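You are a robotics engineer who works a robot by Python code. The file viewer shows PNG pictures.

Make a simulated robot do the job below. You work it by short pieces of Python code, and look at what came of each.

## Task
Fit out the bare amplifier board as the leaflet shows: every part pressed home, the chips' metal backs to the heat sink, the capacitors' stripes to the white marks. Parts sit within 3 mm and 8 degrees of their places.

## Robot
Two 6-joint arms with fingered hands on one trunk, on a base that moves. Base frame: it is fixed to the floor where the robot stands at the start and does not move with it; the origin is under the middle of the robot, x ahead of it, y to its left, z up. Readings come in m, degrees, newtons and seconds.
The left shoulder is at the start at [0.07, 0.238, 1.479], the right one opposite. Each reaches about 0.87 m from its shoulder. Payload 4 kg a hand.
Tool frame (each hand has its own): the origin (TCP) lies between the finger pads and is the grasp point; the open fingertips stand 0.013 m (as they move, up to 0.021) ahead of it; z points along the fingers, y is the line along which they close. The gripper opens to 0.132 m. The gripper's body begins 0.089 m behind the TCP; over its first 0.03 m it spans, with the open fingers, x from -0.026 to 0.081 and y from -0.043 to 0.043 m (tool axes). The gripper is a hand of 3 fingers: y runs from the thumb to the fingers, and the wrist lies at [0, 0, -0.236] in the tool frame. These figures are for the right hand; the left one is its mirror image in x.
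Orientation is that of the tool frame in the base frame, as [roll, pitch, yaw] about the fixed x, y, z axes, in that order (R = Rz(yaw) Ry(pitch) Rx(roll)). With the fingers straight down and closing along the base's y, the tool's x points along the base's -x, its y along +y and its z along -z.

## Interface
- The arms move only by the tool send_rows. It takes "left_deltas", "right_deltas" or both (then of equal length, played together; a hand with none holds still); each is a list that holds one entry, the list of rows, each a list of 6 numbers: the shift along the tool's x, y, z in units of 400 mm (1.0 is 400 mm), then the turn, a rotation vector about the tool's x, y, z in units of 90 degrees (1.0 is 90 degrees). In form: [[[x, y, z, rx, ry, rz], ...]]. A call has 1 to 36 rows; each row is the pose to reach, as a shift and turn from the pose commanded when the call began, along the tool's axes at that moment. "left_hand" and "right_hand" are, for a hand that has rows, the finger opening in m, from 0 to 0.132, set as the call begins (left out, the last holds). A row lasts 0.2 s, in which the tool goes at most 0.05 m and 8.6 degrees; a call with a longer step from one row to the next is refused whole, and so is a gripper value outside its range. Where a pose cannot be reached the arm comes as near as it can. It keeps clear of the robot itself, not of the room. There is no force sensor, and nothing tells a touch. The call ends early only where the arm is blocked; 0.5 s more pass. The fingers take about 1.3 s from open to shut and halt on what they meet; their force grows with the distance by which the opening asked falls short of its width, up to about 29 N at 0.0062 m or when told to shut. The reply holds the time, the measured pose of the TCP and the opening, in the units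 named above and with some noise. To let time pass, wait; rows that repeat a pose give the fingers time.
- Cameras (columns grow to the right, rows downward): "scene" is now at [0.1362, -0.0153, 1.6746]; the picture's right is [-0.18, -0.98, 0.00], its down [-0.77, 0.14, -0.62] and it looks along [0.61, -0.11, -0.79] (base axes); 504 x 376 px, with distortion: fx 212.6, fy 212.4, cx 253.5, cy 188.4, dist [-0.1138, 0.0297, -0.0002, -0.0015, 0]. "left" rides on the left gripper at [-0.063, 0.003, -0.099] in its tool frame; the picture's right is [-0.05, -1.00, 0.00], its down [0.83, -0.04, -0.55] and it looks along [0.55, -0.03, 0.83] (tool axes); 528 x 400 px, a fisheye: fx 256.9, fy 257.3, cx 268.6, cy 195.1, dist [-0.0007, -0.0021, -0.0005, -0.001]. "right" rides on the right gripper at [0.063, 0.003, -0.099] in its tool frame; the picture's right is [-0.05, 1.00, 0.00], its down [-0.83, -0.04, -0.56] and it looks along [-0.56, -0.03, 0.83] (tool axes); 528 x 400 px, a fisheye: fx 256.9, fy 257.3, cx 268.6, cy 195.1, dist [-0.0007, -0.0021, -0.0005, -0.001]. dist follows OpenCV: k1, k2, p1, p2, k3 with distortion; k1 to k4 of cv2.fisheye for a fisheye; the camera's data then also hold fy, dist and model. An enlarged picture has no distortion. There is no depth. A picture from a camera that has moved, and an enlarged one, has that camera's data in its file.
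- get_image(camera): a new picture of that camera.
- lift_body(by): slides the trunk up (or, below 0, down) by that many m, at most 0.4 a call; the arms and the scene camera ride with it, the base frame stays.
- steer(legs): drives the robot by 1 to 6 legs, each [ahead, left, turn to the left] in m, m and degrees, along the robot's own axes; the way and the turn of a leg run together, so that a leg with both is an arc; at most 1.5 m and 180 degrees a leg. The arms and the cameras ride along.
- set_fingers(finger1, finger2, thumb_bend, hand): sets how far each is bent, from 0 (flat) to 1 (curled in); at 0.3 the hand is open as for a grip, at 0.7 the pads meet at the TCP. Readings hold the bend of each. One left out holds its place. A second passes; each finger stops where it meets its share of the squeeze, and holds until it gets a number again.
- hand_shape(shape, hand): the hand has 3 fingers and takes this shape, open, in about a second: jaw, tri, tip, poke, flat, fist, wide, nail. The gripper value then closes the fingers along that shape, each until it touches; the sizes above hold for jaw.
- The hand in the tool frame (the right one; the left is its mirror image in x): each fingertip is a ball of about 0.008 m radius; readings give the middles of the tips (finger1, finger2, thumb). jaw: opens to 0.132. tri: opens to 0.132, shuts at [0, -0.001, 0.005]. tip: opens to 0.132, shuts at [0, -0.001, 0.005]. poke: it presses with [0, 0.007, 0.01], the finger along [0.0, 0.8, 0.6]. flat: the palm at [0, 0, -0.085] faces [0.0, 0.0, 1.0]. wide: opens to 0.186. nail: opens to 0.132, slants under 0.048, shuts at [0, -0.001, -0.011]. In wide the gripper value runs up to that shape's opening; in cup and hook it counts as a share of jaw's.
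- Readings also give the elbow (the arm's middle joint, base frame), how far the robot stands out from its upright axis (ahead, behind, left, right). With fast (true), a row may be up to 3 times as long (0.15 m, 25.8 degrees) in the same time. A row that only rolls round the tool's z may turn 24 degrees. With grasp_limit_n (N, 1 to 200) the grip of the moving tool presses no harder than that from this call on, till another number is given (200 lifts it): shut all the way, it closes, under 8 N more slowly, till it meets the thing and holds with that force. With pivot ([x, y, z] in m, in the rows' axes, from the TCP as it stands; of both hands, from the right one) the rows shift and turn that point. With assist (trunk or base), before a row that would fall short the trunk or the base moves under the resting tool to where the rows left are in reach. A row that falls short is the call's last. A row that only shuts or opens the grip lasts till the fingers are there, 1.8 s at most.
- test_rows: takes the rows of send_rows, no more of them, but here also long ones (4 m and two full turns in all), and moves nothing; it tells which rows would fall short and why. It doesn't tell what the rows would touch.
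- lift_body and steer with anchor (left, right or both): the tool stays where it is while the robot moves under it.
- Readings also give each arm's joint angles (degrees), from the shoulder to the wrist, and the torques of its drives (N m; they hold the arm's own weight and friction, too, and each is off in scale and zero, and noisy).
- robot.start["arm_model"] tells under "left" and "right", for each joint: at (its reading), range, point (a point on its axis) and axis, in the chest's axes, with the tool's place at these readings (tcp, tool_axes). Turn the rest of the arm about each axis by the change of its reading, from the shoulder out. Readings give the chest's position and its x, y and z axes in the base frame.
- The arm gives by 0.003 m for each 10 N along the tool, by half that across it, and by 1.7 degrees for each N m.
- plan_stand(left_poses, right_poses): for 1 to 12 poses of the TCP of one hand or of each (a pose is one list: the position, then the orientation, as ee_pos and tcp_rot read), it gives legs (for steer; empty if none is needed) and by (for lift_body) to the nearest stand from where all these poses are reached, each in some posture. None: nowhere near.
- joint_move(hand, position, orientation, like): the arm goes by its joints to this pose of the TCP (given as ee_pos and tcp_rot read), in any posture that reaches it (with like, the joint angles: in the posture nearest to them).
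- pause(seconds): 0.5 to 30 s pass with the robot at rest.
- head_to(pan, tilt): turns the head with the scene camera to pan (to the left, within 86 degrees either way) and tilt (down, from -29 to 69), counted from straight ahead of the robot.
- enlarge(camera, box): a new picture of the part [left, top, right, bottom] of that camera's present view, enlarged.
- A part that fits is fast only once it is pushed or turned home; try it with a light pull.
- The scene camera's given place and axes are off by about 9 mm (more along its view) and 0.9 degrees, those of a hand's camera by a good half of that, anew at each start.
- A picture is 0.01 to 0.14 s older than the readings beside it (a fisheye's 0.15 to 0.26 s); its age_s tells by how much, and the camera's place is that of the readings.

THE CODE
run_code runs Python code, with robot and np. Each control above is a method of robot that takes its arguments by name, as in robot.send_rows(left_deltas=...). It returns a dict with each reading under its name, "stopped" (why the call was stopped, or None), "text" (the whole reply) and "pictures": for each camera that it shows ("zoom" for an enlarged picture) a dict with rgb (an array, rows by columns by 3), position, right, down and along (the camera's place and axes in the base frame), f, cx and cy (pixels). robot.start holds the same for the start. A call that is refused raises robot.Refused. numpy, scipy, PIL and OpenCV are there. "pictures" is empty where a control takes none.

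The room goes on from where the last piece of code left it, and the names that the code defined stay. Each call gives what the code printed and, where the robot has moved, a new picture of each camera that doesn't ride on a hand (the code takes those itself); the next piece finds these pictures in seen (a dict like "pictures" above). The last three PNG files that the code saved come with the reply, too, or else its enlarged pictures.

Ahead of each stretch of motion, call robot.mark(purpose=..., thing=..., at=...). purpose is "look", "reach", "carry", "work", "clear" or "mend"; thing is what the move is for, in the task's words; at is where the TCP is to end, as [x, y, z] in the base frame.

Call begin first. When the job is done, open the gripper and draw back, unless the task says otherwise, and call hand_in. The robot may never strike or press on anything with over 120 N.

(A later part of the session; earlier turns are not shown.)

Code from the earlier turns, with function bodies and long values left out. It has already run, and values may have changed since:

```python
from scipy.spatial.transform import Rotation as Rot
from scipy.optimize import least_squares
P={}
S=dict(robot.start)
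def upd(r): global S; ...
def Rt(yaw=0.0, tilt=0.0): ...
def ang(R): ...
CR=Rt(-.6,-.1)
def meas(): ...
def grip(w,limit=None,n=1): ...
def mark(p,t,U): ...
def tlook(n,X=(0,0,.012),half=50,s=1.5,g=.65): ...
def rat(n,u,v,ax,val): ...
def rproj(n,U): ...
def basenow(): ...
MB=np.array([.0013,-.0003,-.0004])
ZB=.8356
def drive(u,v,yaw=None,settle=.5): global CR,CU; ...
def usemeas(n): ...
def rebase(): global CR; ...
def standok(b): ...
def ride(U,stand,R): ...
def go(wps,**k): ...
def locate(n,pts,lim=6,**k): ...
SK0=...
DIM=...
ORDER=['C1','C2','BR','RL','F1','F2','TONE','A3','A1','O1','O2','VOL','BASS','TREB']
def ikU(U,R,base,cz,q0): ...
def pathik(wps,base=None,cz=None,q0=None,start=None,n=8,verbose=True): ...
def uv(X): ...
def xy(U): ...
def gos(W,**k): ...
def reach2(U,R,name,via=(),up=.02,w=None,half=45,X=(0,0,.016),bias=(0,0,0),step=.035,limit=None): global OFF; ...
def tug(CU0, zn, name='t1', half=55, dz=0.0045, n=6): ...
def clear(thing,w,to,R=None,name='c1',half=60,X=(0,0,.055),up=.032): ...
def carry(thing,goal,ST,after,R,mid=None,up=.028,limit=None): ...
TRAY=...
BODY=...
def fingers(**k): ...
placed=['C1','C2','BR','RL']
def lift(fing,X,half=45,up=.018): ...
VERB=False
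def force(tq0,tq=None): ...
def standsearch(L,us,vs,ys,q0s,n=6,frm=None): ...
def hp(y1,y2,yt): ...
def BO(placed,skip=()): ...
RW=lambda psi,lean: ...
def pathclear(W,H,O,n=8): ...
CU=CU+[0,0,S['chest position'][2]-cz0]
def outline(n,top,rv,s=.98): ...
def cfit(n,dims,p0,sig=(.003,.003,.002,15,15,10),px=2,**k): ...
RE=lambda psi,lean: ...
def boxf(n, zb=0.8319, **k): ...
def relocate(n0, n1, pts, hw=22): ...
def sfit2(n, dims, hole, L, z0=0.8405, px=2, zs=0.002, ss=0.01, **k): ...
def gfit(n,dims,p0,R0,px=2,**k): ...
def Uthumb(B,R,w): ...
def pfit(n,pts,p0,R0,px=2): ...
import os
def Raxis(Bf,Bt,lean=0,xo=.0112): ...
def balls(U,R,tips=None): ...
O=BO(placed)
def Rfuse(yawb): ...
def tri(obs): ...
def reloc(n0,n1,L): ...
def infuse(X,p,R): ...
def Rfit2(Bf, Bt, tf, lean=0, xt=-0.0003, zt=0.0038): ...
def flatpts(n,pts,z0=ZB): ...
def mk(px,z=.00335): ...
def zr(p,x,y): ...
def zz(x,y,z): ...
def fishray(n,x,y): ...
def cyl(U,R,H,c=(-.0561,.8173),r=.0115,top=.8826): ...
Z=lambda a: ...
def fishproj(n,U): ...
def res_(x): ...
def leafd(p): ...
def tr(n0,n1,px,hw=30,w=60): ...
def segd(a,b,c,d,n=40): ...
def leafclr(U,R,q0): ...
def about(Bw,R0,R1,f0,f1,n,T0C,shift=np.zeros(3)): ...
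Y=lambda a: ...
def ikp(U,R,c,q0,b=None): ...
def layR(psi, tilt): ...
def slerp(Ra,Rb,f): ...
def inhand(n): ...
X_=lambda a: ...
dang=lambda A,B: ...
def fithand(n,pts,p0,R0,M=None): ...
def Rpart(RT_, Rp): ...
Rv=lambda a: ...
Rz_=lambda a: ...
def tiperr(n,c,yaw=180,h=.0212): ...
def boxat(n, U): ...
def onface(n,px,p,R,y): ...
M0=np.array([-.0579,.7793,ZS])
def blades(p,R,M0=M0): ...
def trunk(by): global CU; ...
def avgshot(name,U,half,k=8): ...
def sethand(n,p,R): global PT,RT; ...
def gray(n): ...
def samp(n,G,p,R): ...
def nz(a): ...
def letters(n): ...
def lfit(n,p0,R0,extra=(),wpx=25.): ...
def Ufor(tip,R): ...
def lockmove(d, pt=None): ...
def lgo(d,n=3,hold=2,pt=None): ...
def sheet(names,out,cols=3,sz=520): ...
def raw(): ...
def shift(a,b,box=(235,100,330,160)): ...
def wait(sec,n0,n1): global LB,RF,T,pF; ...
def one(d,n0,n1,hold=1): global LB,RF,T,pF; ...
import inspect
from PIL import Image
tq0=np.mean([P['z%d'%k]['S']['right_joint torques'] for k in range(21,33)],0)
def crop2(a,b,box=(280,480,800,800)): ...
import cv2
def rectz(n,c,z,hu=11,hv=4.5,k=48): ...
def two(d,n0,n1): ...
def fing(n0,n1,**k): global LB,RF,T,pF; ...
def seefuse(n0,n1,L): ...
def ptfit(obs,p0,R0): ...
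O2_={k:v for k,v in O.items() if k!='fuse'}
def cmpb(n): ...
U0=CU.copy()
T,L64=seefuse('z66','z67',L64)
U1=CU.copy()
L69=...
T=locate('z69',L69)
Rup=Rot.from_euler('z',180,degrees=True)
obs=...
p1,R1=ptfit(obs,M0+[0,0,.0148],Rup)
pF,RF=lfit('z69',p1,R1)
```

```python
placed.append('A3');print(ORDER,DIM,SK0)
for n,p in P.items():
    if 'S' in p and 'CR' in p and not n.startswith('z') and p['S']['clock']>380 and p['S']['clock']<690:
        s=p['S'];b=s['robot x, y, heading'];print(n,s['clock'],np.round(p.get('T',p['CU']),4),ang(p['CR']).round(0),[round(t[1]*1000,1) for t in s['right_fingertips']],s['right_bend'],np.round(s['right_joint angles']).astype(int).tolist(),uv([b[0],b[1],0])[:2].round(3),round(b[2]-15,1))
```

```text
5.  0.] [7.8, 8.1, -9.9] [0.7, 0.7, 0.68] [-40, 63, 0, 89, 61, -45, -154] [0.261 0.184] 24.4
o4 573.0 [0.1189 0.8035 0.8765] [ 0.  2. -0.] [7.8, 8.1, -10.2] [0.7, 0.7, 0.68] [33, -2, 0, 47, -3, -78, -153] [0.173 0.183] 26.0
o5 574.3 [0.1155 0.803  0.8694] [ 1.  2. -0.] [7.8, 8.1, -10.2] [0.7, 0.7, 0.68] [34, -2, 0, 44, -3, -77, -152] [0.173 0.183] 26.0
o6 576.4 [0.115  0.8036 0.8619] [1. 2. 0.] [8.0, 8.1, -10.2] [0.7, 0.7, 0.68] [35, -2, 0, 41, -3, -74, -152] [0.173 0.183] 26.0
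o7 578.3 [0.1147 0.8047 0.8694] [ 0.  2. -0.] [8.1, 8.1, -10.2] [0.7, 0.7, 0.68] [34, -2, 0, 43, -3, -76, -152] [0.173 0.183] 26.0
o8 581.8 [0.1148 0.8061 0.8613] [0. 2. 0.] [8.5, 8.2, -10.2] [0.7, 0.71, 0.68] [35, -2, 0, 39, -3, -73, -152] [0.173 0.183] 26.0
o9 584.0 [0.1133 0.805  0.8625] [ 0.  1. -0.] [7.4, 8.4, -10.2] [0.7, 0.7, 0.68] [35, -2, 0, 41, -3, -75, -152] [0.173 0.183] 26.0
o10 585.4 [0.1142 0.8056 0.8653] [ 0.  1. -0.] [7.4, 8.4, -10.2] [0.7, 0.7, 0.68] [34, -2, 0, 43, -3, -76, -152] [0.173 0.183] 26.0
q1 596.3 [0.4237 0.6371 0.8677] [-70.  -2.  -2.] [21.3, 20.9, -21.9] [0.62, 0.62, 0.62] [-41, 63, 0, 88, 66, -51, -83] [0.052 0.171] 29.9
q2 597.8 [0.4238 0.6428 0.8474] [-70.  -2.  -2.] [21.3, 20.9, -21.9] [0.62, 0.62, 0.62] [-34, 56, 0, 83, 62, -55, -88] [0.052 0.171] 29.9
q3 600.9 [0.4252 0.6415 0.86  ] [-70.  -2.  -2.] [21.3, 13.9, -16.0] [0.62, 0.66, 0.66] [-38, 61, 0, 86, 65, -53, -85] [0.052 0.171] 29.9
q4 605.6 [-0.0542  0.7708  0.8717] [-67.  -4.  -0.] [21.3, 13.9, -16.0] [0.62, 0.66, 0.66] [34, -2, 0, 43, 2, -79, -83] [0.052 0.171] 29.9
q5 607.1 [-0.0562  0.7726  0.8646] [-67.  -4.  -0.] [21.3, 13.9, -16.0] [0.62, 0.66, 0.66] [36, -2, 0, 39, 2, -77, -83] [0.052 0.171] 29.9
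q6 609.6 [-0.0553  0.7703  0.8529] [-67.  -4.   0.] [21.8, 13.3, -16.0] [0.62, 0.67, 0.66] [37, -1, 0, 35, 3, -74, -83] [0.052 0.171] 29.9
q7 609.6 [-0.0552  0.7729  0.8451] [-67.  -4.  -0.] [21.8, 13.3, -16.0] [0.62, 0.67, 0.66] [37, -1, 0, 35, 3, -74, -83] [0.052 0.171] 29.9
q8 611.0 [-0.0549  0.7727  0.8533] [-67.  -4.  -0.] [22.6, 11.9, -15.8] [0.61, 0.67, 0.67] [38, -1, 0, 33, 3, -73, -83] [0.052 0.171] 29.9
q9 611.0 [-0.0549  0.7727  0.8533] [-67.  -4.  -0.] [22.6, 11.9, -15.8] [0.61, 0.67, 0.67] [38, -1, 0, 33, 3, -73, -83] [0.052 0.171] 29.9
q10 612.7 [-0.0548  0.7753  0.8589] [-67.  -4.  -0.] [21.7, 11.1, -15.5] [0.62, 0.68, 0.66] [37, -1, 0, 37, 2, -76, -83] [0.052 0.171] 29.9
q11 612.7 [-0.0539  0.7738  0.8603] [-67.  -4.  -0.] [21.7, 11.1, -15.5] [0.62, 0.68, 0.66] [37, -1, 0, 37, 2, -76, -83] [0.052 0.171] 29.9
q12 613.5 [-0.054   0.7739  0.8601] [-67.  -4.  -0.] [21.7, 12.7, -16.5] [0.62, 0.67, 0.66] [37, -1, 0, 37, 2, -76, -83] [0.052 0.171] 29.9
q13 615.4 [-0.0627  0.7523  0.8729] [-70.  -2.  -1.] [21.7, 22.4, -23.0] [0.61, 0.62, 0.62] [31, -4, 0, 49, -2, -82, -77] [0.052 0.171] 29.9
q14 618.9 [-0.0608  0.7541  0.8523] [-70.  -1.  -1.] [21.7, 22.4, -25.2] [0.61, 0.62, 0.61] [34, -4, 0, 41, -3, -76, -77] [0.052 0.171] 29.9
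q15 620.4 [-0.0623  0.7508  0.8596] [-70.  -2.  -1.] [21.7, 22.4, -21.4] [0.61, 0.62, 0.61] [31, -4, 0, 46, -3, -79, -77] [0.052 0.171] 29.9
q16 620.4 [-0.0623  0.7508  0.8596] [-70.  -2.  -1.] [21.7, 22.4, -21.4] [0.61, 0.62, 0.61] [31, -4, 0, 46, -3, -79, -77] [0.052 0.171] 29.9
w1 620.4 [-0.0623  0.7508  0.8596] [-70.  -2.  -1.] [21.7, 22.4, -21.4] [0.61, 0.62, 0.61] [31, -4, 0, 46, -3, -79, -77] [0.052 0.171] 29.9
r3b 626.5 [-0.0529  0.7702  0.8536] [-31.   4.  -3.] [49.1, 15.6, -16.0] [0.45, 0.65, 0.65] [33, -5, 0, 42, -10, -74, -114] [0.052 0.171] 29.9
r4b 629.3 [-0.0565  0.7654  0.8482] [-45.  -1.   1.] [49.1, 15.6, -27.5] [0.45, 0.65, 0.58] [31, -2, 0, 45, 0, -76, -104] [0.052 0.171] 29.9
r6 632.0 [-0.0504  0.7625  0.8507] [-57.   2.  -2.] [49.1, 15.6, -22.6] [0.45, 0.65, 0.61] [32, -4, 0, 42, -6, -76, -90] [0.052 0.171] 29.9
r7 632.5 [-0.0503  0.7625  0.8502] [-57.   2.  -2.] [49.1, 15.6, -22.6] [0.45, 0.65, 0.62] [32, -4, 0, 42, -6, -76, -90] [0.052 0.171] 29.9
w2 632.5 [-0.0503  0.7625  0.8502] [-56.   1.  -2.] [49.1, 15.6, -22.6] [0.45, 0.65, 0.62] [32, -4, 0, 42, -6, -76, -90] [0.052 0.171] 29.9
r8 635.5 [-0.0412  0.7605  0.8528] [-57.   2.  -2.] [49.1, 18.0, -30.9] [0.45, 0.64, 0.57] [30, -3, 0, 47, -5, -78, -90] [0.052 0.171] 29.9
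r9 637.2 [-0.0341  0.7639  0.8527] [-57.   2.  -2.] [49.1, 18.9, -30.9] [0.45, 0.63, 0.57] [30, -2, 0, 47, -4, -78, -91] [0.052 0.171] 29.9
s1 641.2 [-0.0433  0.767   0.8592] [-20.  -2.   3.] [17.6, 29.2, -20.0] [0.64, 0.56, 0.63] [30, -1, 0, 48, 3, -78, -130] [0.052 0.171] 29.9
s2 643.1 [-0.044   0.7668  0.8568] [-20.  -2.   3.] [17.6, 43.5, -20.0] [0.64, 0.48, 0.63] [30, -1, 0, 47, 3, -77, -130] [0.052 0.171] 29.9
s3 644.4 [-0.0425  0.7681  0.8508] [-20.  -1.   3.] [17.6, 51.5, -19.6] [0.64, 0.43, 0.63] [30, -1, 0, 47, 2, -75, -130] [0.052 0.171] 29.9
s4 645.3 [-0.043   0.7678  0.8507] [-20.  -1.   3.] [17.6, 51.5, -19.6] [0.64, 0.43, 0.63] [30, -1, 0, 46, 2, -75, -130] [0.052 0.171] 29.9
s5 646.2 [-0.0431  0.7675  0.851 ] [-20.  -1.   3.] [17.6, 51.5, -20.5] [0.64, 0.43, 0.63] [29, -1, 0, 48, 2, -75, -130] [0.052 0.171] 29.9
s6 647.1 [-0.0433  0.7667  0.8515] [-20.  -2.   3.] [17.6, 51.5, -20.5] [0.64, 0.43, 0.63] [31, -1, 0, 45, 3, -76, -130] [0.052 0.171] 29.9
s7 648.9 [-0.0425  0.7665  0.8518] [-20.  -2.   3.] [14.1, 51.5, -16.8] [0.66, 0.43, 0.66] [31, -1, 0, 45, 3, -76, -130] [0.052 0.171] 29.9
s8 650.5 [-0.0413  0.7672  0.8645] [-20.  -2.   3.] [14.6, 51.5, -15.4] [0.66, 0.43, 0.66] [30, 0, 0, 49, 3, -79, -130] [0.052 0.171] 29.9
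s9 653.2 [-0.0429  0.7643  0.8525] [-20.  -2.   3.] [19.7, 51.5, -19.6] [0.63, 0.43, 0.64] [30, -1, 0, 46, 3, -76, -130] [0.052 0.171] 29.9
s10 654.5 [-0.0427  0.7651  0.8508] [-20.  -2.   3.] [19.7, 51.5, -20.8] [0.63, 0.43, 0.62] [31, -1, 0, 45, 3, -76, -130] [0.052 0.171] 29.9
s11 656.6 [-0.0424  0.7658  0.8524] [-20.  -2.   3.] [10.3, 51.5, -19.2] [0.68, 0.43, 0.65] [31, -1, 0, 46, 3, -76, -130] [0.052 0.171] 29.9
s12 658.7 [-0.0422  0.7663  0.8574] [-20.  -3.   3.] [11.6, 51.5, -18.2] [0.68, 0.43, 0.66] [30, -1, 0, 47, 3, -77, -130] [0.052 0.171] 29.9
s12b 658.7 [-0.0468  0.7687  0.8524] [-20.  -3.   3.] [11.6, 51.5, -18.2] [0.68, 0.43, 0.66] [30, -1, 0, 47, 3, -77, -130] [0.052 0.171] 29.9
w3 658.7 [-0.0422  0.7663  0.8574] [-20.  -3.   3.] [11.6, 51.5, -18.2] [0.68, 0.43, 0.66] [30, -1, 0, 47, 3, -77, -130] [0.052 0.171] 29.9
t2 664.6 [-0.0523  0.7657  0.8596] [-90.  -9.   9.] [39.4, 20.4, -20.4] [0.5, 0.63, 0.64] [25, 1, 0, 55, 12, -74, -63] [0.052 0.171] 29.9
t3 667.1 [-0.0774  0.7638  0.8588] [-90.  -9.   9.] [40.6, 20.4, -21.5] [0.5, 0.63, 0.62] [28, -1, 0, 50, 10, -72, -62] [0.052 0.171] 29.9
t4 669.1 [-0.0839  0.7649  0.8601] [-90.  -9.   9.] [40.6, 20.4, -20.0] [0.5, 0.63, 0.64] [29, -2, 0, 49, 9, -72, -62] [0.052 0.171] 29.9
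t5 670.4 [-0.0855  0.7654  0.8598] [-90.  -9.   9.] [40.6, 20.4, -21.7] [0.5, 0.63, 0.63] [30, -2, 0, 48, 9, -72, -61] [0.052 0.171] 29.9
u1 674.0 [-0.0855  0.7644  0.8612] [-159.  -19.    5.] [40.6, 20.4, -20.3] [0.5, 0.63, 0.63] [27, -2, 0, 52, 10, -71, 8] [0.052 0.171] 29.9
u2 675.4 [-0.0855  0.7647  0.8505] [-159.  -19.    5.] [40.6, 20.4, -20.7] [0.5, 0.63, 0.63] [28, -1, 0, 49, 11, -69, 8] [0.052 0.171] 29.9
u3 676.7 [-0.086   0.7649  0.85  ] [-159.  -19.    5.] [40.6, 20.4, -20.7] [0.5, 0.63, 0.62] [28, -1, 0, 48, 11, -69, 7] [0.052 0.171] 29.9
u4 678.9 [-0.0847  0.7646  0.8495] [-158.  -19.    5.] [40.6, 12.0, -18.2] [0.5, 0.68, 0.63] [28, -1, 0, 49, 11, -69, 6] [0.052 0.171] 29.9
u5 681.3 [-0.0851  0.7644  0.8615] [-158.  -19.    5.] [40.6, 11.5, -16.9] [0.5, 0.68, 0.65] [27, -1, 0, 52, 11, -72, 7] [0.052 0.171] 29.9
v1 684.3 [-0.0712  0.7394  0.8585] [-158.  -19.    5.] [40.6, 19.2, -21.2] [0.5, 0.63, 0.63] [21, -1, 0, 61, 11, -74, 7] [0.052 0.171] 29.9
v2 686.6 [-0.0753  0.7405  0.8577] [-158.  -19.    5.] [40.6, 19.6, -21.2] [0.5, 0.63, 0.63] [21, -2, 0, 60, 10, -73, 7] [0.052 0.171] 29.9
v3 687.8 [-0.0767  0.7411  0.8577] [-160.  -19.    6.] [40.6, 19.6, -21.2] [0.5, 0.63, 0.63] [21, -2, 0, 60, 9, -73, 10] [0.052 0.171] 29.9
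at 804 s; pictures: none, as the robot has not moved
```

```python
print(ORDER,DIM,SK0)
for n,p in P.items():
    if 'S' in p and 'CR' in p and not n.startswith('z') and p['S']['clock']>330 and p['S']['clock']<574:
        s=p['S'];b=s['robot x, y, heading'];print(n,s['clock'],np.round(p.get('T',p['CU']),4),ang(p['CR']).round(0),[round(t[1]*1000,1) for t in s['right_fingertips']],s['right_bend'],uv([b[0],b[1],0])[:2].round(2))
```

```text
['C1', 'C2', 'BR', 'RL', 'F1', 'F2', 'TONE', 'A3', 'A1', 'O1', 'O2', 'VOL', 'BASS', 'TREB'] {'C1': (0.025, 0.025, 0.8815), 'C2': (0.025, 0.025, 0.8815), 'BR': (0.022, 0.006, 0.862), 'RL': (0.0195, 0.0149, 0.86), 'F1': (0.018, 0.0089, 0.86), 'F2': (0.018, 0.0089, 0.86), 'TONE': (0.0297, 0.0068, 0.8671), 'A3': (0.019, 0.0065, 0.8594), 'A1': (0.019, 0.0065, 0.8594), 'O1': (0.018, 0.012, 0.861), 'O2': (0.018, 0.012, 0.861), 'VOL': (0.018, 0.018, 0.858), 'BASS': (0.018, 0.018, 0.858), 'TREB': (0.018, 0.018, 0.858)} {'C1': (-0.0562, 0.859), 'C2': (-0.0561, 0.8173), 'BR': (-0.0201, 0.8554), 'RL': (-0.0163, 0.8114), 'F1': (0.0263, 0.8056), 'F2': (0.068, 0.8057), 'TONE': (0.1161, 0.8056), 'A3': (-0.058, 0.7791), 'A1': (-0.0579, 0.7488), 'O1': (-0.0175, 0.7616), 'O2': (0.0205, 0.7618), 'VOL': (0.0605, 0.762), 'BASS': (0.0966, 0.7621), 'TREB': (0.1324, 0.7623)}
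c1 475.6 [0.0306 0.7946 0.9153] [-31.  -3.  12.] [14.7, 15.4, -16.1] [0.66, 0.66, 0.65] [0.08 0.17]
c2 554.3 [0.0797 0.7971 0.9053] [-43.   7.   7.] [23.6, 23.0, -24.4] [0.61, 0.61, 0.61] [0.09 0.17]
p1 447.5 [-0.0083  0.7834  0.8575] [0. 0. 0.] [21.2, 19.6, -20.6] [0.62, 0.62, 0.63] [0.08 0.17]
e1 424.0 [0.547  0.574  0.8664] [-1. -1.  0.] [21.6, 21.7, -22.6] [0.61, 0.61, 0.62] [0.22 0.19]
e4 441.8 [-0.0167  0.8121  0.8505] [-0. -1.  0.] [8.7, 10.2, -16.2] [0.69, 0.69, 0.65] [0.08 0.17]
f1 387.7 [0.5843 0.6225 0.8626] [-13.  -2.   0.] [16.8, 17.0, -18.0] [0.65, 0.65, 0.65] [0.22 0.19]
f2 389.4 [0.5835 0.624  0.8395] [-12.  -2.   0.] [16.8, 17.0, -18.0] [0.65, 0.65, 0.65] [0.22 0.19]
f3 390.7 [0.5839 0.6239 0.8382] [-12.  -2.   0.] [4.6, 12.8, -11.4] [0.72, 0.67, 0.67] [0.22 0.19]
f4 392.8 [0.5707 0.6115 0.8716] [-12.  -2.   0.] [7.6, 11.8, -12.8] [0.7, 0.67, 0.67] [0.22 0.19]
f5 398.8 [0.515  0.5743 0.859 ] [-131.  -88.   25.] [9.6, 13.5, -14.1] [0.69, 0.67, 0.68] [0.22 0.19]
f6 402.0 [0.5156 0.5736 0.8467] [-131.  -87.   25.] [17.6, 17.9, -18.9] [0.64, 0.64, 0.64] [0.22 0.19]
g1 414.6 [0.5515 0.5692 0.8624] [-133.  -86.   25.] [18.7, 10.5, -14.3] [0.63, 0.68, 0.67] [0.22 0.19]
g2 416.7 [0.5415 0.5661 0.8491] [-132.  -86.   23.] [18.7, 9.8, -16.3] [0.63, 0.68, 0.67] [0.22 0.19]
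g3 418.1 [0.5415 0.5661 0.8491] [-132.  -86.   23.] [19.9, 20.0, -20.9] [0.62, 0.62, 0.63] [0.22 0.19]
m0 492.8 [0.0644 0.8072 0.8784] [-30.  -8.  11.] [11.3, 15.4, -10.8] [0.68, 0.66, 0.69] [0.09 0.17]
m1 492.8 [0.0651 0.8068 0.878 ] [-30.  -8.  11.] [11.3, 15.4, -10.8] [0.68, 0.66, 0.69] [0.09 0.17]
m2 498.5 [0.0841 0.7852 0.8619] [-63.  -7.  -5.] [12.1, 17.9, -18.7] [0.68, 0.64, 0.64] [0.09 0.17]
m3 500.3 [0.0863 0.7832 0.8497] [-63.  -7.  -5.] [12.1, 17.3, -18.2] [0.68, 0.65, 0.63] [0.09 0.17]
m4 501.6 [0.0863 0.7832 0.8497] [-63.  -7.  -5.] [12.1, 6.4, -22.4] [0.68, 0.71, 0.6] [0.09 0.17]
m5 503.1 [0.0855 0.7837 0.862 ] [-63.  -7.  -5.] [12.1, 8.3, -7.3] [0.68, 0.7, 0.68] [0.09 0.17]
m6 504.9 [0.0864 0.7833 0.8612] [-63.  -7.  -5.] [13.0, 17.7, -18.9] [0.67, 0.64, 0.64] [0.09 0.17]
m7 507.4 [0.0895 0.7831 0.8505] [-69.  -7.  -5.] [12.0, 17.7, -18.9] [0.68, 0.64, 0.64] [0.09 0.17]
m8 508.6 [0.0895 0.7831 0.8505] [-69.  -7.  -5.] [12.0, 15.2, -15.0] [0.68, 0.66, 0.67] [0.09 0.17]
m9 509.6 [0.0895 0.7831 0.8505] [-69.  -7.  -5.] [12.0, 15.9, -13.7] [0.68, 0.65, 0.67] [0.09 0.17]
m10 510.9 [0.0878 0.7828 0.8646] [-69.  -7.  -5.] [12.0, 15.9, -13.7] [0.68, 0.65, 0.67] [0.09 0.17]
m11 516.7 [0.4889 0.5763 0.8613] [ 8. -3. -7.] [12.0, 15.9, -13.7] [0.68, 0.65, 0.67] [0.09 0.17]
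m12 518.2 [0.4871 0.5724 0.8441] [ 8. -3. -7.] [12.0, 15.9, -13.7] [0.68, 0.65, 0.67] [0.09 0.17]
m13 519.4 [0.4868 0.5738 0.8466] [ 8. -3. -8.] [19.8, 20.3, -20.0] [0.63, 0.63, 0.63] [0.09 0.17]
m14 523.3 [0.4806 0.5724 0.8556] [  8. -18. -57.] [19.8, 20.3, -21.1] [0.63, 0.63, 0.63] [0.09 0.17]
m15 524.7 [0.4793 0.5718 0.8435] [  8. -18. -57.] [19.8, 20.3, -21.1] [0.63, 0.63, 0.63] [0.09 0.17]
m16 527.4 [0.4794 0.5735 0.8574] [  8. -18. -57.] [19.8, 16.2, -14.7] [0.63, 0.65, 0.67] [0.09 0.17]
m17 532.7 [0.0752 0.7998 0.8702] [-63.  11.  12.] [19.8, 16.2, -13.2] [0.63, 0.65, 0.67] [0.09 0.17]
b7 331.5 [-0.0527  0.8177  0.8685] [-87.  -1.   1.] [16.0, 14.7, -14.8] [0.66, 0.66, 0.65] [-0.03  0.2 ]
b8 333.5 [-0.054   0.8182  0.874 ] [-87.  -1.   1.] [18.2, 14.7, -14.7] [0.65, 0.66, 0.65] [-0.03  0.2 ]
b9 335.8 [-0.0421  0.8274  0.9231] [-87.  -1.   1.] [24.7, 23.7, -24.7] [0.6, 0.6, 0.6] [-0.03  0.2 ]
e2 435.9 [-0.0157  0.8112  0.8717] [ 0. -1.  0.] [12.9, 13.3, -13.8] [0.67, 0.67, 0.67] [0.08 0.17]
e3 437.8 [-0.0166  0.8115  0.8615] [-0. -2.  0.] [12.9, 13.3, -13.8] [0.67, 0.67, 0.67] [0.08 0.17]
f7 406.1 [0.5056 0.5764 0.8497] [-151.   15.   -0.] [17.6, 17.9, -18.9] [0.64, 0.64, 0.64] [0.22 0.19]
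f8 407.9 [0.5081 0.5783 0.8412] [-151.   15.    0.] [17.0, 17.9, -18.9] [0.65, 0.64, 0.64] [0.22 0.19]
f9 410.3 [0.5022 0.5732 0.8552] [-151.   15.   -0.] [18.7, 12.1, -14.7] [0.63, 0.67, 0.68] [0.22 0.19]
n1 481.1 [0.4807 0.6501 0.8659] [-32.  -4.  13.] [14.7, 15.4, -16.1] [0.66, 0.66, 0.65] [0.09 0.17]
n2 482.6 [0.4826 0.6492 0.8505] [-32.  -4.  13.] [14.7, 15.4, -16.1] [0.66, 0.66, 0.65] [0.09 0.17]
n3 485.9 [0.4828 0.6517 0.8655] [-32.  -4.  13.] [8.5, 15.4, -8.0] [0.69, 0.66, 0.7] [0.09 0.17]
n4 490.2 [0.0705 0.8052 0.8726] [-35.  -7.  12.] [9.8, 15.4, -6.5] [0.68, 0.66, 0.7] [0.09 0.17]
n5 491.5 [0.0711 0.8071 0.8733] [-35.  -7.  12.] [16.0, 15.4, -1.5] [0.64, 0.66, 0.72] [0.09 0.17]
n6 491.5 [0.0716 0.8067 0.8718] [-35.  -7.  12.] [16.0, 15.4, -1.5] [0.64, 0.66, 0.72] [0.09 0.17]
n7 492.8 [0.065  0.8069 0.8779] [-30.  -8.  11.] [11.3, 15.4, -10.8] [0.68, 0.66, 0.69] [0.09 0.17]
n8 468.8 [0.0215 0.8077 0.8747] [-33.  -5.  11.] [8.3, 15.4, -13.9] [0.69, 0.66, 0.67] [0.08 0.17]
n9 472.2 [0.0235 0.8079 0.8689] [-33.  -5.  12.] [7.2, 15.4, -6.8] [0.71, 0.66, 0.71] [0.08 0.18]
n10 473.4 [0.0236 0.8091 0.8672] [-33.  -5.  12.] [7.3, 15.4, -7.2] [0.7, 0.66, 0.71] [0.08 0.18]
v 527.4 [0.4794 0.5735 0.8574] [-68.  13.   9.] [19.8, 16.2, -14.7] [0.63, 0.65, 0.67] [0.09 0.17]
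m18 534.2 [0.0707 0.806  0.8646] [-63.  11.  12.] [19.8, 16.2, -13.2] [0.63, 0.65, 0.67] [0.09 0.17]
m19 535.1 [0.0718 0.8045 0.864 ] [-63.  11.  12.] [19.8, 16.2, -13.2] [0.63, 0.65, 0.67] [0.09 0.17]
m20 536.4 [0.0721 0.8026 0.8612] [-63.  11.  12.] [19.8, 16.2, -13.2] [0.63, 0.65, 0.67] [0.09 0.17]
m21 539.0 [0.0727 0.7991 0.8566] [-63.  11.  12.] [19.8, 14.9, -13.3] [0.63, 0.66, 0.67] [0.09 0.17]
m22 541.7 [0.0717 0.7993 0.8762] [-56.  10.  12.] [19.8, 17.3, -19.1] [0.63, 0.65, 0.65] [0.09 0.17]
m23 541.7 [0.0717 0.7993 0.8762] [-56.  10.  12.] [19.8, 17.3, -19.1] [0.63, 0.65, 0.65] [0.09 0.17]
m24 544.6 [0.0725 0.7951 0.8777] [-55.  10.  12.] [1.9, 0.8, 0.6] [0.73, 0.73, 0.7] [0.09 0.17]
m25 550.5 [0.0716 0.7978 0.8707] [-56.  10.  12.] [1.9, 0.8, 1.7] [0.73, 0.73, 0.71] [0.09 0.17]
o1 560.6 [0.6733 0.6469 0.8772] [-1.  5.  0.] [16.7, 17.4, -18.2] [0.65, 0.65, 0.64] [0.26 0.18]
o2 562.4 [0.6682 0.6429 0.8518] [-1.  5.  0.] [16.7, 17.4, -18.2] [0.65, 0.65, 0.64] [0.26 0.18]
o3 565.6 [0.6696 0.6447 0.8719] [-1.  5.  0.] [7.8, 8.1, -9.9] [0.7, 0.7, 0.68] [0.26 0.18]
o4 573.0 [0.1189 0.8035 0.8765] [ 0.  2. -0.] [7.8, 8.1, -10.2] [0.7, 0.7, 0.68] [0.17 0.18]
at 804 s; pictures: none, as the robot has not moved
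```

```python
cz=S['chest position'][2];Ry=Rt(0,4)
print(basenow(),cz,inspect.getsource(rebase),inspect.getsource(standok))
standsearch([((.6096,.6454,.845),Ry),((.6096,.6454,.89),Ry)],np.arange(.16,.28,.02),[.175,.185,.195],[25,30],[[-40,60,0,88,61,-45,-154]]*2,n=5)
standsearch([((-.058,.749,.845),Ry),((-.058,.749,.89),Ry)],np.arange(.02,.14,.02),[.172,.185],[25,30],[[35,-2,0,41,-3,-74,-152]]*2,n=8,frm=np.array([.2,.185,30]))
standsearch([((.3607,.6473,.845),Ry),((-.0175,.761,.845),Ry),((-.058,.749,.845),Ry)],np.arange(.02,.14,.02),[.172,.185],[25,30],[[-40,60,0,88,61,-45,-154]]+[[35,-2,0,41,-3,-74,-152]]*2,n=5,frm=np.array([.2,.185,30]))
```

```text
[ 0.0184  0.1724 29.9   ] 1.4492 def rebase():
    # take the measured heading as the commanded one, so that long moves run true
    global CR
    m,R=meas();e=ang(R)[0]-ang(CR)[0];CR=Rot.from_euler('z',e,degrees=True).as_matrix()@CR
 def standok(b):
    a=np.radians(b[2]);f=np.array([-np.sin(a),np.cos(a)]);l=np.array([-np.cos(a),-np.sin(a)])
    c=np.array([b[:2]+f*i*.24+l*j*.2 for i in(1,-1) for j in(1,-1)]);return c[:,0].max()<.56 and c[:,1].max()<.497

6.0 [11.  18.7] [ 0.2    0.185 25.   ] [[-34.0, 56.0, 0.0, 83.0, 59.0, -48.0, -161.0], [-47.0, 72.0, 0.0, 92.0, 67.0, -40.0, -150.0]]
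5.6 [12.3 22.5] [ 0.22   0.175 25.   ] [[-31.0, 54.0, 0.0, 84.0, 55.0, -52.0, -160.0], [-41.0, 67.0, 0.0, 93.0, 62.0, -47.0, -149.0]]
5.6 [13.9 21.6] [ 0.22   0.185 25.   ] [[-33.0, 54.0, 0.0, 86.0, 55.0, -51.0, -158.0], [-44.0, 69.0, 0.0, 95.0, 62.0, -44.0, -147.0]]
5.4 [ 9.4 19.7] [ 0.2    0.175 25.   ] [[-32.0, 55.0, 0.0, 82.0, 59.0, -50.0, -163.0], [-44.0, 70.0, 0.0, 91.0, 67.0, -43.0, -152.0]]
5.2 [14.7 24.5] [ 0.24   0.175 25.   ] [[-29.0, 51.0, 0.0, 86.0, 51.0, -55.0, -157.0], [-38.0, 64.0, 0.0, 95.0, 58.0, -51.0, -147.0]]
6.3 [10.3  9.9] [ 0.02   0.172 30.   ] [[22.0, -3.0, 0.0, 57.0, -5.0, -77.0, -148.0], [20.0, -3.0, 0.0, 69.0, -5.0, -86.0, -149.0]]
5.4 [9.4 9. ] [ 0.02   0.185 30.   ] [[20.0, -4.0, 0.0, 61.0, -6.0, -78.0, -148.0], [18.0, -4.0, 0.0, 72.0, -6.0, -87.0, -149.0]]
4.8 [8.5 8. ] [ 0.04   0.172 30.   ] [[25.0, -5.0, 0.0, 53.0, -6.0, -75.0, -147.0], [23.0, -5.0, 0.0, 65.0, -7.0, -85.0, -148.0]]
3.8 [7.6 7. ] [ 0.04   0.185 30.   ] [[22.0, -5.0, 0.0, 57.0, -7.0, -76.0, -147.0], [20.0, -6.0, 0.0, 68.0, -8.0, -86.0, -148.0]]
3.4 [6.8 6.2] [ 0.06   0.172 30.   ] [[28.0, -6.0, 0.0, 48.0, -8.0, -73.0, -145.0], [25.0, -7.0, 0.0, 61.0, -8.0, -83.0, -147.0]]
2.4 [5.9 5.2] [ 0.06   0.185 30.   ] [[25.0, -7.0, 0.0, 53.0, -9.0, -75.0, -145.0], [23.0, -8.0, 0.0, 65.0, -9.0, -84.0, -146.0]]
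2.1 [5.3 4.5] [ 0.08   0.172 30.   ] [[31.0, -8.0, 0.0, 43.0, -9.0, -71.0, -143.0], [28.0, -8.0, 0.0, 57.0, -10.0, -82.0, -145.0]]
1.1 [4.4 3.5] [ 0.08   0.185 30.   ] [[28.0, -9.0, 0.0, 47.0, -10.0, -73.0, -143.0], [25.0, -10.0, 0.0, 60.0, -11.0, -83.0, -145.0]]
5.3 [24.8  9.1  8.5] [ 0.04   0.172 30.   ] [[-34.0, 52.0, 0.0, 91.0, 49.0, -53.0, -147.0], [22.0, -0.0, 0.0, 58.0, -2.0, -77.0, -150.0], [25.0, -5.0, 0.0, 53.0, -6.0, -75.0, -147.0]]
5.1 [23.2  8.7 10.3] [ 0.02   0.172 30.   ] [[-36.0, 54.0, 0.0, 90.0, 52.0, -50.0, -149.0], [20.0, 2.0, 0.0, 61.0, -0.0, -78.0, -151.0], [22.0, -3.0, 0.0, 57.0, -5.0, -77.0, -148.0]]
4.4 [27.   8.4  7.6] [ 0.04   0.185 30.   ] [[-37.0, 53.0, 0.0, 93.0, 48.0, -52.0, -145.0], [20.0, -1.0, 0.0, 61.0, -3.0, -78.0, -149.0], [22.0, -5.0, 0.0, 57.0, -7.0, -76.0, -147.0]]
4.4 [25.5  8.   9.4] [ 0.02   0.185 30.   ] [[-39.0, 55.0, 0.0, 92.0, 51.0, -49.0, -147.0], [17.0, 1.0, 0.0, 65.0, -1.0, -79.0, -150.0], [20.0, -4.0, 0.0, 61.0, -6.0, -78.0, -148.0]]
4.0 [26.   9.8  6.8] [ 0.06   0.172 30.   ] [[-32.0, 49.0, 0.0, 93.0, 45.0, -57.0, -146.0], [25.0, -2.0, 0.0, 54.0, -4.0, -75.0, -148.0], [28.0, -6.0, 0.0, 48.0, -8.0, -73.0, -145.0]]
at 804 s; pictures: none, as the robot has not moved
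```

```python
O=dict(O2_);O['A3']=((-.0684,.7745,.8),(-.0473,.7837,.858))
ST=(.21,.18,25);Yt=np.array([.6096,.6454,.8463])
Ur,Rr=ride(Yt+[0,0,.055],ST,Ry);print(Ur,ang(Rr))
Rm1=slerp(CR,Rr,.35) if 'slerp' in globals() else None
W=[(np.array([-.045,.785,.935]),slerp(CR,Rr,.2)),(np.array([.06,.80,.955]),slerp(CR,Rr,.75)),(np.array([.23,.78,.955]),Rr),(Ur,Rr)]
OFF=np.array([.001,-.006,.002])
print(pathclear(W,np.vstack([hp(.03,.018,-.018),BODY]),O));pathik(W,n=4)
print(go(W,test=True,step=.04,blend=.04)[:200])
```

```text
[0.3768 0.6702 0.9013] [4.898  3.9976 0.171 ]
[(17.6, 'C2:17.6#0'), (18.9, 'C2:18.9#0'), (21.6, 'C2:21.6#0')]
 at [-0.045  0.785  0.935] q [  14.   -3.    0.   84.  -10.  -80. -108.] err 0.0 clr 0.073 elbow [0.125 0.435 1.146]
 at [0.06  0.8   0.955] q [  14.   16.    0.   86.   14.  -92. -142.] err 0.0 clr 0.1 elbow [0.215 0.485 1.159]
 at [0.23  0.78  0.955] q [  -2.   44.    0.   91.   43.  -85. -154.] err 0.0 clr 0.162 elbow [0.373 0.482 1.22 ]
 at [0.377 0.67  0.901] q [ -49.   76.    0.   95.   68.  -39. -146.] err 0.0 clr 0.203 elbow [0.479 0.473 1.377]
 min [ -49.   -6.    0.   77.  -16.  -92. -154.] max [ 14.  76.   0.  96.  68. -39. -96.] maxstep 14.0 err 0.0 clr 0.049
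right hand would fall short: row 17, 18, 19 (row 17: the arm can't take that pose from this posture; short by 0.004 m and 0.0 degrees; another posture of the arm reaches the last pose; with assist the
at 804 s; pictures: scene
```

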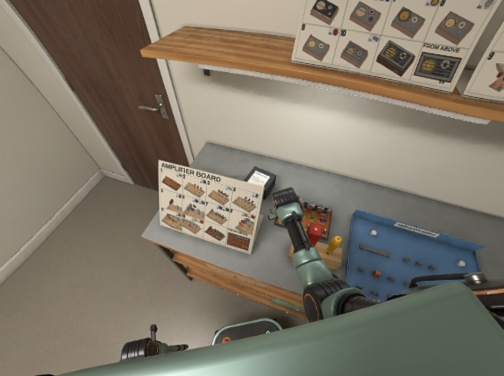

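```python
for d in ([0,.0,.04],[0,.015,.04],[0,.03,.04]):
    Ur,Rr=ride(Yt+d,ST,Ry)
    W=[(np.array([-.045,.785,.935]),slerp(CR,Rr,.2)),(np.array([.06,.80,.95]),slerp(CR,Rr,.75)),(np.array([.23,.785,.945]),Rr),(Ur,Rr)]
    print(d,pathik(W,n=4,verbose=False).round(0),pathclear(W,np.vstack([hp(.03,.018,-.018),BODY]),{**O,**TRAY})[:2],go(W,test=True,step=.04,blend=.04)[:100])
```

```text
[0, 0.0, 0.04] [ -43.   68.    0.   92.   64.  -45. -151.] [(17.6, 'C2:17.6#0'), (18.9, 'C2:18.9#0')] every row is in reach
right fingertips at the last pose, as now bent (base frame): [[0.704, -0.217, 
[0, 0.015, 0.04] [ -38.   65.    0.   90.   64.  -48. -154.] [(17.6, 'C2:17.6#0'), (18.9, 'C2:18.9#0')] every row is in reach
right fingertips at the last pose, as now bent (base frame): [[0.719, -0.212, 
[0, 0.03, 0.04] [ -33.   63.    0.   87.   63.  -52. -157.] [(17.6, 'C2:17.6#0'), (18.9, 'C2:18.9#0')] every row is in reach
right fingertips at the last pose, as now bent (base frame): [[0.733, -0.207,
at 804 s; pictures: scene
```

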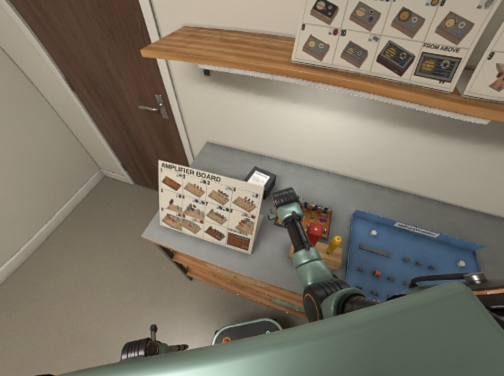

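```python
Ur,Rr=ride(Yt+[0,.008,.04],ST,Ry)
W=[(np.array([-.045,.785,.935]),slerp(CR,Rr,.2)),(np.array([.06,.80,.95]),slerp(CR,Rr,.75)),(np.array([.23,.785,.945]),Rr),(Ur,Rr)]
mark('reach','yellow fuse',Yt)
gos(W,step=.04,blend=.04,hold=0,grip=.02,limit=200);drive(*ST)
print(MB,VERB)
reach2(Yt+[0,0,.022],Ry,'y1',up=.008,half=50,X=(0,0,.028))
```

```text
cmd [0.3762 0.6782 0.8863] meas-cmd mm [-2.2 -8.3  0. ] ang [4.79 4.07 0.36] w 0.0193 q [-45.3, 70.8, 0.0, 93.3, 65.0, -42.3, -148.4] t 808.8
base [ 0.207   0.1752 25.1   ] cmd [0.6058 0.6493 0.8863] meas-cmd mm [ 0.  -6.5  0.1] ang [-0.1   4.08  0.33] w 0.0193 q [-45.1, 70.7, 0.0, 93.2, 65.0, -42.4, -148.6] t 810.9
[ 0.0013 -0.0003 -0.0004] False
cmd [0.6083 0.6522 0.8686] meas-cmd mm [-3.1 -7.   2.4] ang [-0.11  4.11  0.19] w 0.0193 q [-39.0, 63.5, 0.0, 89.5, 61.7, -47.1, -153.9] t 811.9
TCP [0.6064 0.6448 0.8706]
at 812 s; pictures: scene, y1.png
```

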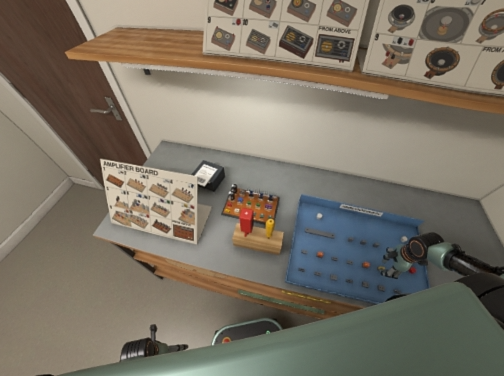

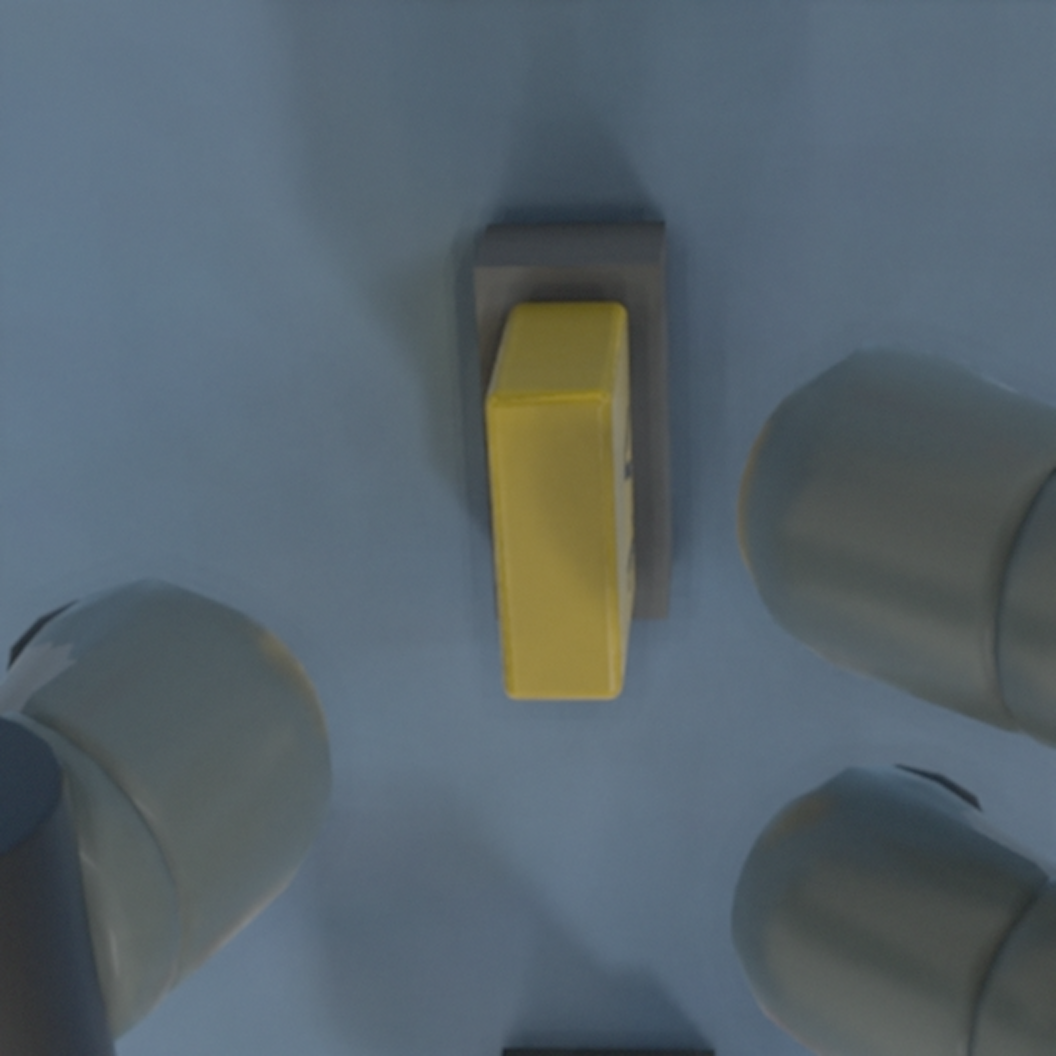

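```python
from scipy.ndimage import map_coordinates,gaussian_filter
def efit(views,p0,R0,free=(0,1,2,3,4,5),iters=(10,5,3),draw=True,prior=None):
    """views: list of (name,[(A,B,sign)]) model edges in part frame; finds colour edges along the normals"""
    p,R=np.array(p0,float),R0;G={n:gaussian_filter(np.asarray(Image.open(n+'.png').convert('RGB')).astype(float),(1.2,1.2,0)) for n,_ in views}
    for rad in iters:
        ob=[]
        for n,E in views:
            for A,B in E:
                X=np.array(A)+np.linspace(.15,.85,9)[:,None]*(np.array(B)-np.array(A));q=rproj(n,p+R.apply(X)-P[n]['T']);t=q[-1]-q[0];t/=np.linalg.norm(t);nn=np.array([-t[1],t[0]]);s=np.arange(-rad-1,rad+1.01,.25)
                pr=np.array([[map_coordinates(G[n][...,c],[a[1]+s*nn[1],a[0]+s*nn[0]],order=1,mode='nearest') for c in range(3)] for a in q]);g=np.linalg.norm(np.gradient(pr,axis=2),axis=1)
                for x,a,gg in zip(X,q,g): ob.append((n,x,a+s[4:-4][gg[4:-4].argmax()]*nn,nn))
        def res(x):
            y=np.zeros(6);y[list(free)]=x;pp=p+y[:3];RR=Rot.from_rotvec(y[3:])*R;r=[(rproj(n,pp+RR.apply(X)-P[n]['T'])[0]-a)@nn for n,X,a,nn in ob]
            return np.r_[r,[] if prior is None else prior(pp,RR)]
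        s_=least_squares(res,np.zeros(len(free)),x_scale=np.array([.0003]*3+[.02]*3)[list(free)],loss='soft_l1');y=np.zeros(6);y[list(free)]=s_.x;p=p+y[:3];R=Rot.from_rotvec(y[3:])*R
    print('edge res',s_.fun[:len(ob)].reshape(-1,9).mean(1).round(1),'p',p.round(4),'rot',np.degrees(R.as_rotvec()).round(1))
    if draw:
        n,E=views[-1];a=np.asarray(Image.open(n+'.png').convert('RGB')).copy()
        for A,B in E: q=rproj(n,p+R.apply([A,B])-P[n]['T']);cv2.line(a,tuple((q[0]*8).astype(int)),tuple((q[1]*8).astype(int)),(255,0,255),1,cv2.LINE_AA,3)
        Image.fromarray(a).save('cmp.png')
    return p,R
def bx(L,Wd,Hh,z0=0):
    c=lambda i,j,k:np.array([i*L/2,j*Wd/2,z0-k*Hh])
    return dict(tn=(c(1,1,0),c(1,-1,0)),tf=(c(-1,1,0),c(-1,-1,0)),tl=(c(1,1,0),c(-1,1,0)),tr=(c(1,-1,0),c(-1,-1,0)),bn=(c(1,1,1),c(1,-1,1)),br=(c(1,-1,1),c(-1,-1,1)),bl=(c(1,1,1),c(-1,1,1)),vl=(c(1,1,0),c(1,1,1)),vr=(c(1,-1,0),c(1,-1,1)),vfr=(c(-1,-1,0),c(-1,-1,1)),vfl=(c(-1,1,0),c(-1,1,1)))
FB=bx(.0189,.0068,.01475);I3=Rot.identity()
cs=[((.00945,.0034,0),(486,399)),((.00945,-.0034,0),(613,397)),((-.00945,.0034,0),(505,700)),((-.00945,-.0034,0),(622,700)),((.00945,.0034,-.01475),(511,302)),((.00945,-.0034,-.01475),(627,301))]
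p1,R1=pfit('y1',cs,Yt,I3)
pY,RY=efit([('y1',[FB[k] for k in('tf','tl','bn','vl','br','vfr')])],p1,R1,iters=(5,3))
print(rat('y1',(549,398),.8465) if False else '',P['y1']['T'])
```

```text
y1 rms px 1.0 top [0.6078 0.645  0.8464]
 width [ 1.   -0.01  0.01] thick [0.01 1.   0.  ] up [-0.01 -0.    1.  ]
edge res [ 0.1 -0.2 -0.1  0.1 -0.  -0.2] p [0.6076 0.6452 0.8458] rot [-0.7 -0.3 -0.4]
 [0.6064 0.6448 0.8706]
at 812 s; pictures: cmp.png
```

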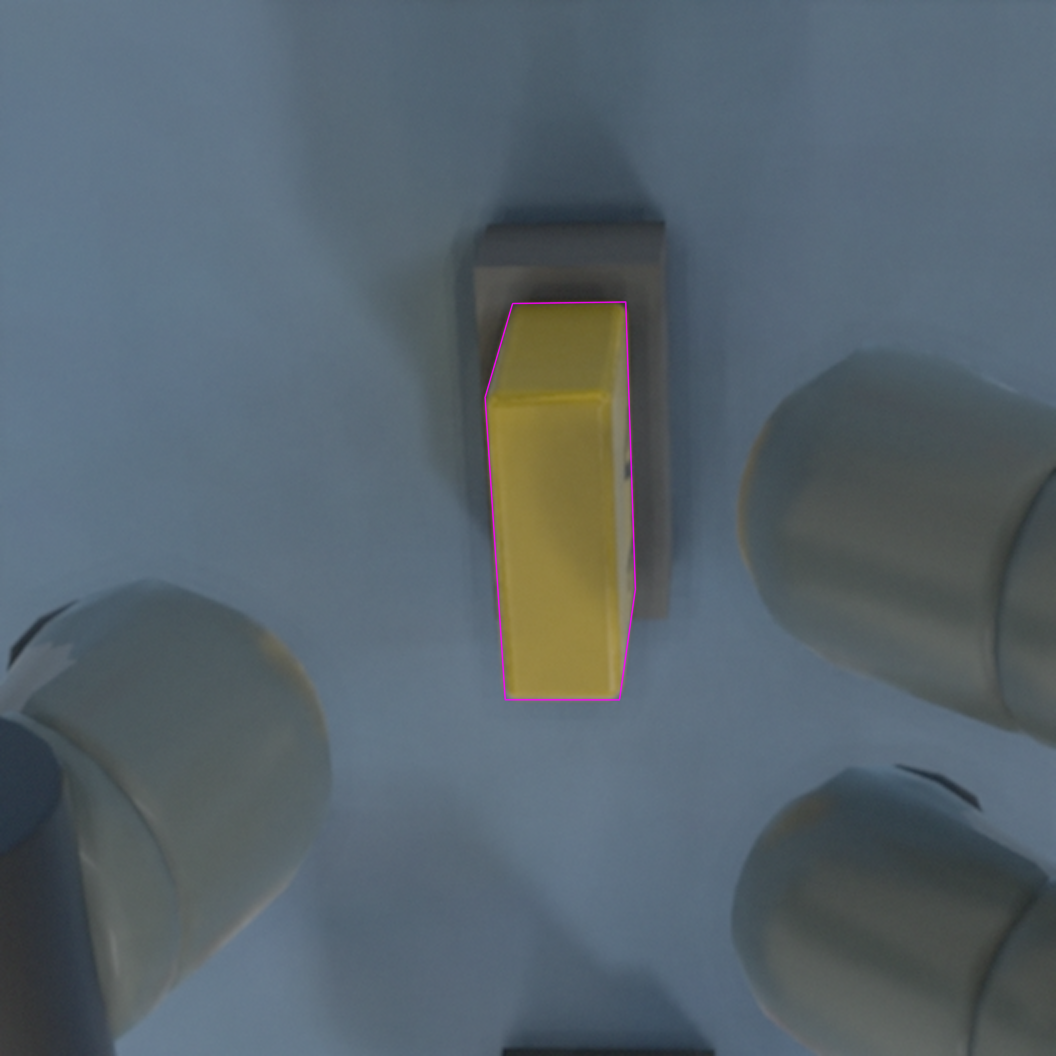

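```python
Tg=pY+[0,0,.0005];d=Tg-P['y1']['T'];print(d)
Rn=Rot.from_euler('z',-.3,degrees=True).as_matrix()@Rot.from_rotvec(xy([1,0,0])*np.radians(-4)).as_matrix()@CR
gos([(CU+d*[1,1,.5],Rn),(CU+d,Rn)],n=6,blend=.005,hold=2)
tlook('y2',X=(0,0,.012),half=50,s=2);usemeas('y2');P['y2']['T']=meas()[0]+MB
print(P['y2']['T'],rproj('y2',pY+np.array([a for a,b in cs])-P['y2']['T']).round(0))
```

```text
[ 0.0012  0.0003 -0.0243]
cmd [0.6095 0.6525 0.8443] meas-cmd mm [-2.7 -5.2  0.8] ang [-0.09 -0.07  0.33] w 0.0193 q [-28.5, 54.5, 0.0, 80.9, 59.4, -56.5, -163.8] t 813.5
[0.6081 0.647  0.8447] [[481. 502.]
 [626. 496.]
 [507. 838.]
 [641. 832.]
 [489. 372.]
 [621. 366.]]
at 814 s; pictures: scene, y2.png
```

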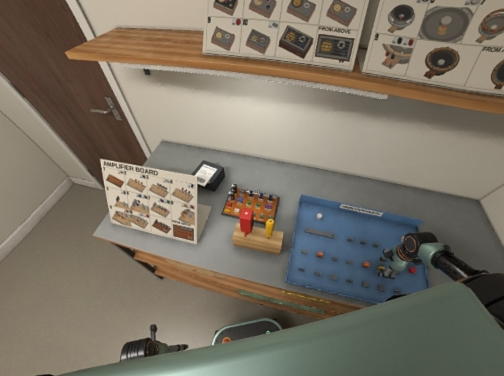

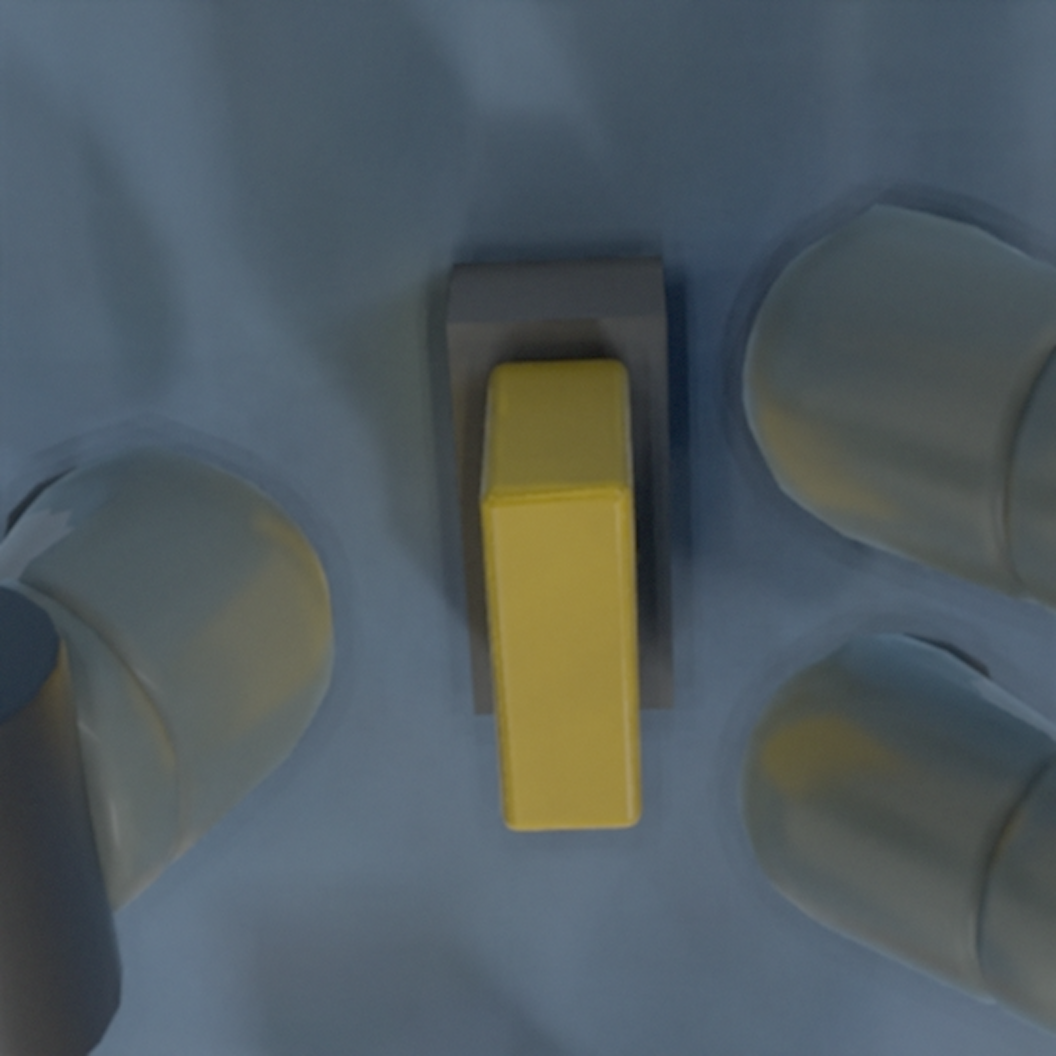

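```python
cs2=[(a,b) for (a,_),b in zip(cs,[(481,497),(635,489),(504,831),(642,826),(488,364),(627,358)])]
p1,R1=pfit('y2',cs2,pY,I3)
p2,R2=efit([('y2',[FB[k] for k in('tf','tl','bn','vl','tr','vr')])],p1,R1,iters=(4,3),draw=False)
print((p2-P['y2']['T'])*1000,(p1-P['y2']['T'])*1000,infuse(balls(P['y2']['T'],P['y2']['CR']),p2,R2))
p3,R3=efit([('y2',[FB[k] for k in('tf','tl','bn','vl','tr','vr')])],p1,RY,free=(0,1,2),iters=(4,3),draw=False);print((p3-P['y2']['T'])*1000)
```

```text
y2 rms px 2.1 top [0.6083 0.6451 0.8464]
 width [ 1.   -0.01  0.01] thick [0.01 1.   0.01] up [-0.01 -0.01  1.  ]
edge res [ 0.1 -0.5 -0.1  0.  -0.1 -0.3] p [0.6111 0.645  0.8494] rot [ 0.2  7.4 -0.8]
[ 3.0717 -2.011   4.6347] [ 0.2288 -1.9317  1.669 ] [[ 10.3 -16.9  -9.5]
 [-14.4 -16.3 -10.7]
 [ -2.1  20.6  -9.4]]
edge res [ 0.6 -1.7 -0.8  2.9  2.  -1.6] p [0.6083 0.6451 0.8464] rot [-0.7 -0.3 -0.4]
[ 0.2462 -1.8892  1.6267]
at 814 s; pictures: none, as the robot has not moved
```

```python
gos([CU+[.0002,-.0014,.0014]],n=1,hold=1)
tlook('y3',X=(0,0,.012),half=50,s=1);usemeas('y3');P['y3']['T']=meas()[0]+MB
fingers(finger1=.695,finger2=.695,thumb_bend=.69);upd(robot.pause(seconds=.5));print(S['right_fingertips'],S['right_bend'])
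tlook('y4',X=(0,0,.012),half=50,s=2);usemeas('y4');P['y4']['T']=meas()[0]+MB
```

```text
cmd [0.6097 0.6511 0.8457] meas-cmd mm [-3.2 -5.7  0.2] ang [-0.05 -0.03  0.34] w 0.0193 q [-29.1, 54.9, 0.0, 81.4, 59.6, -56.2, -163.4] t 814.2
tips [[0.0118, 0.0106, 0.0048], [-0.0117, 0.0098, 0.0065], [-0.0001, -0.0107, 0.0046]] [0.69, 0.69, 0.68] w 0.009 t 815.5
[[0.0128, 0.0095, 0.0053], [-0.0119, 0.0096, 0.005], [0.0, -0.0122, 0.0055]] [0.7, 0.7, 0.69]
at 816 s; pictures: scene, y3.png, y4.png
```

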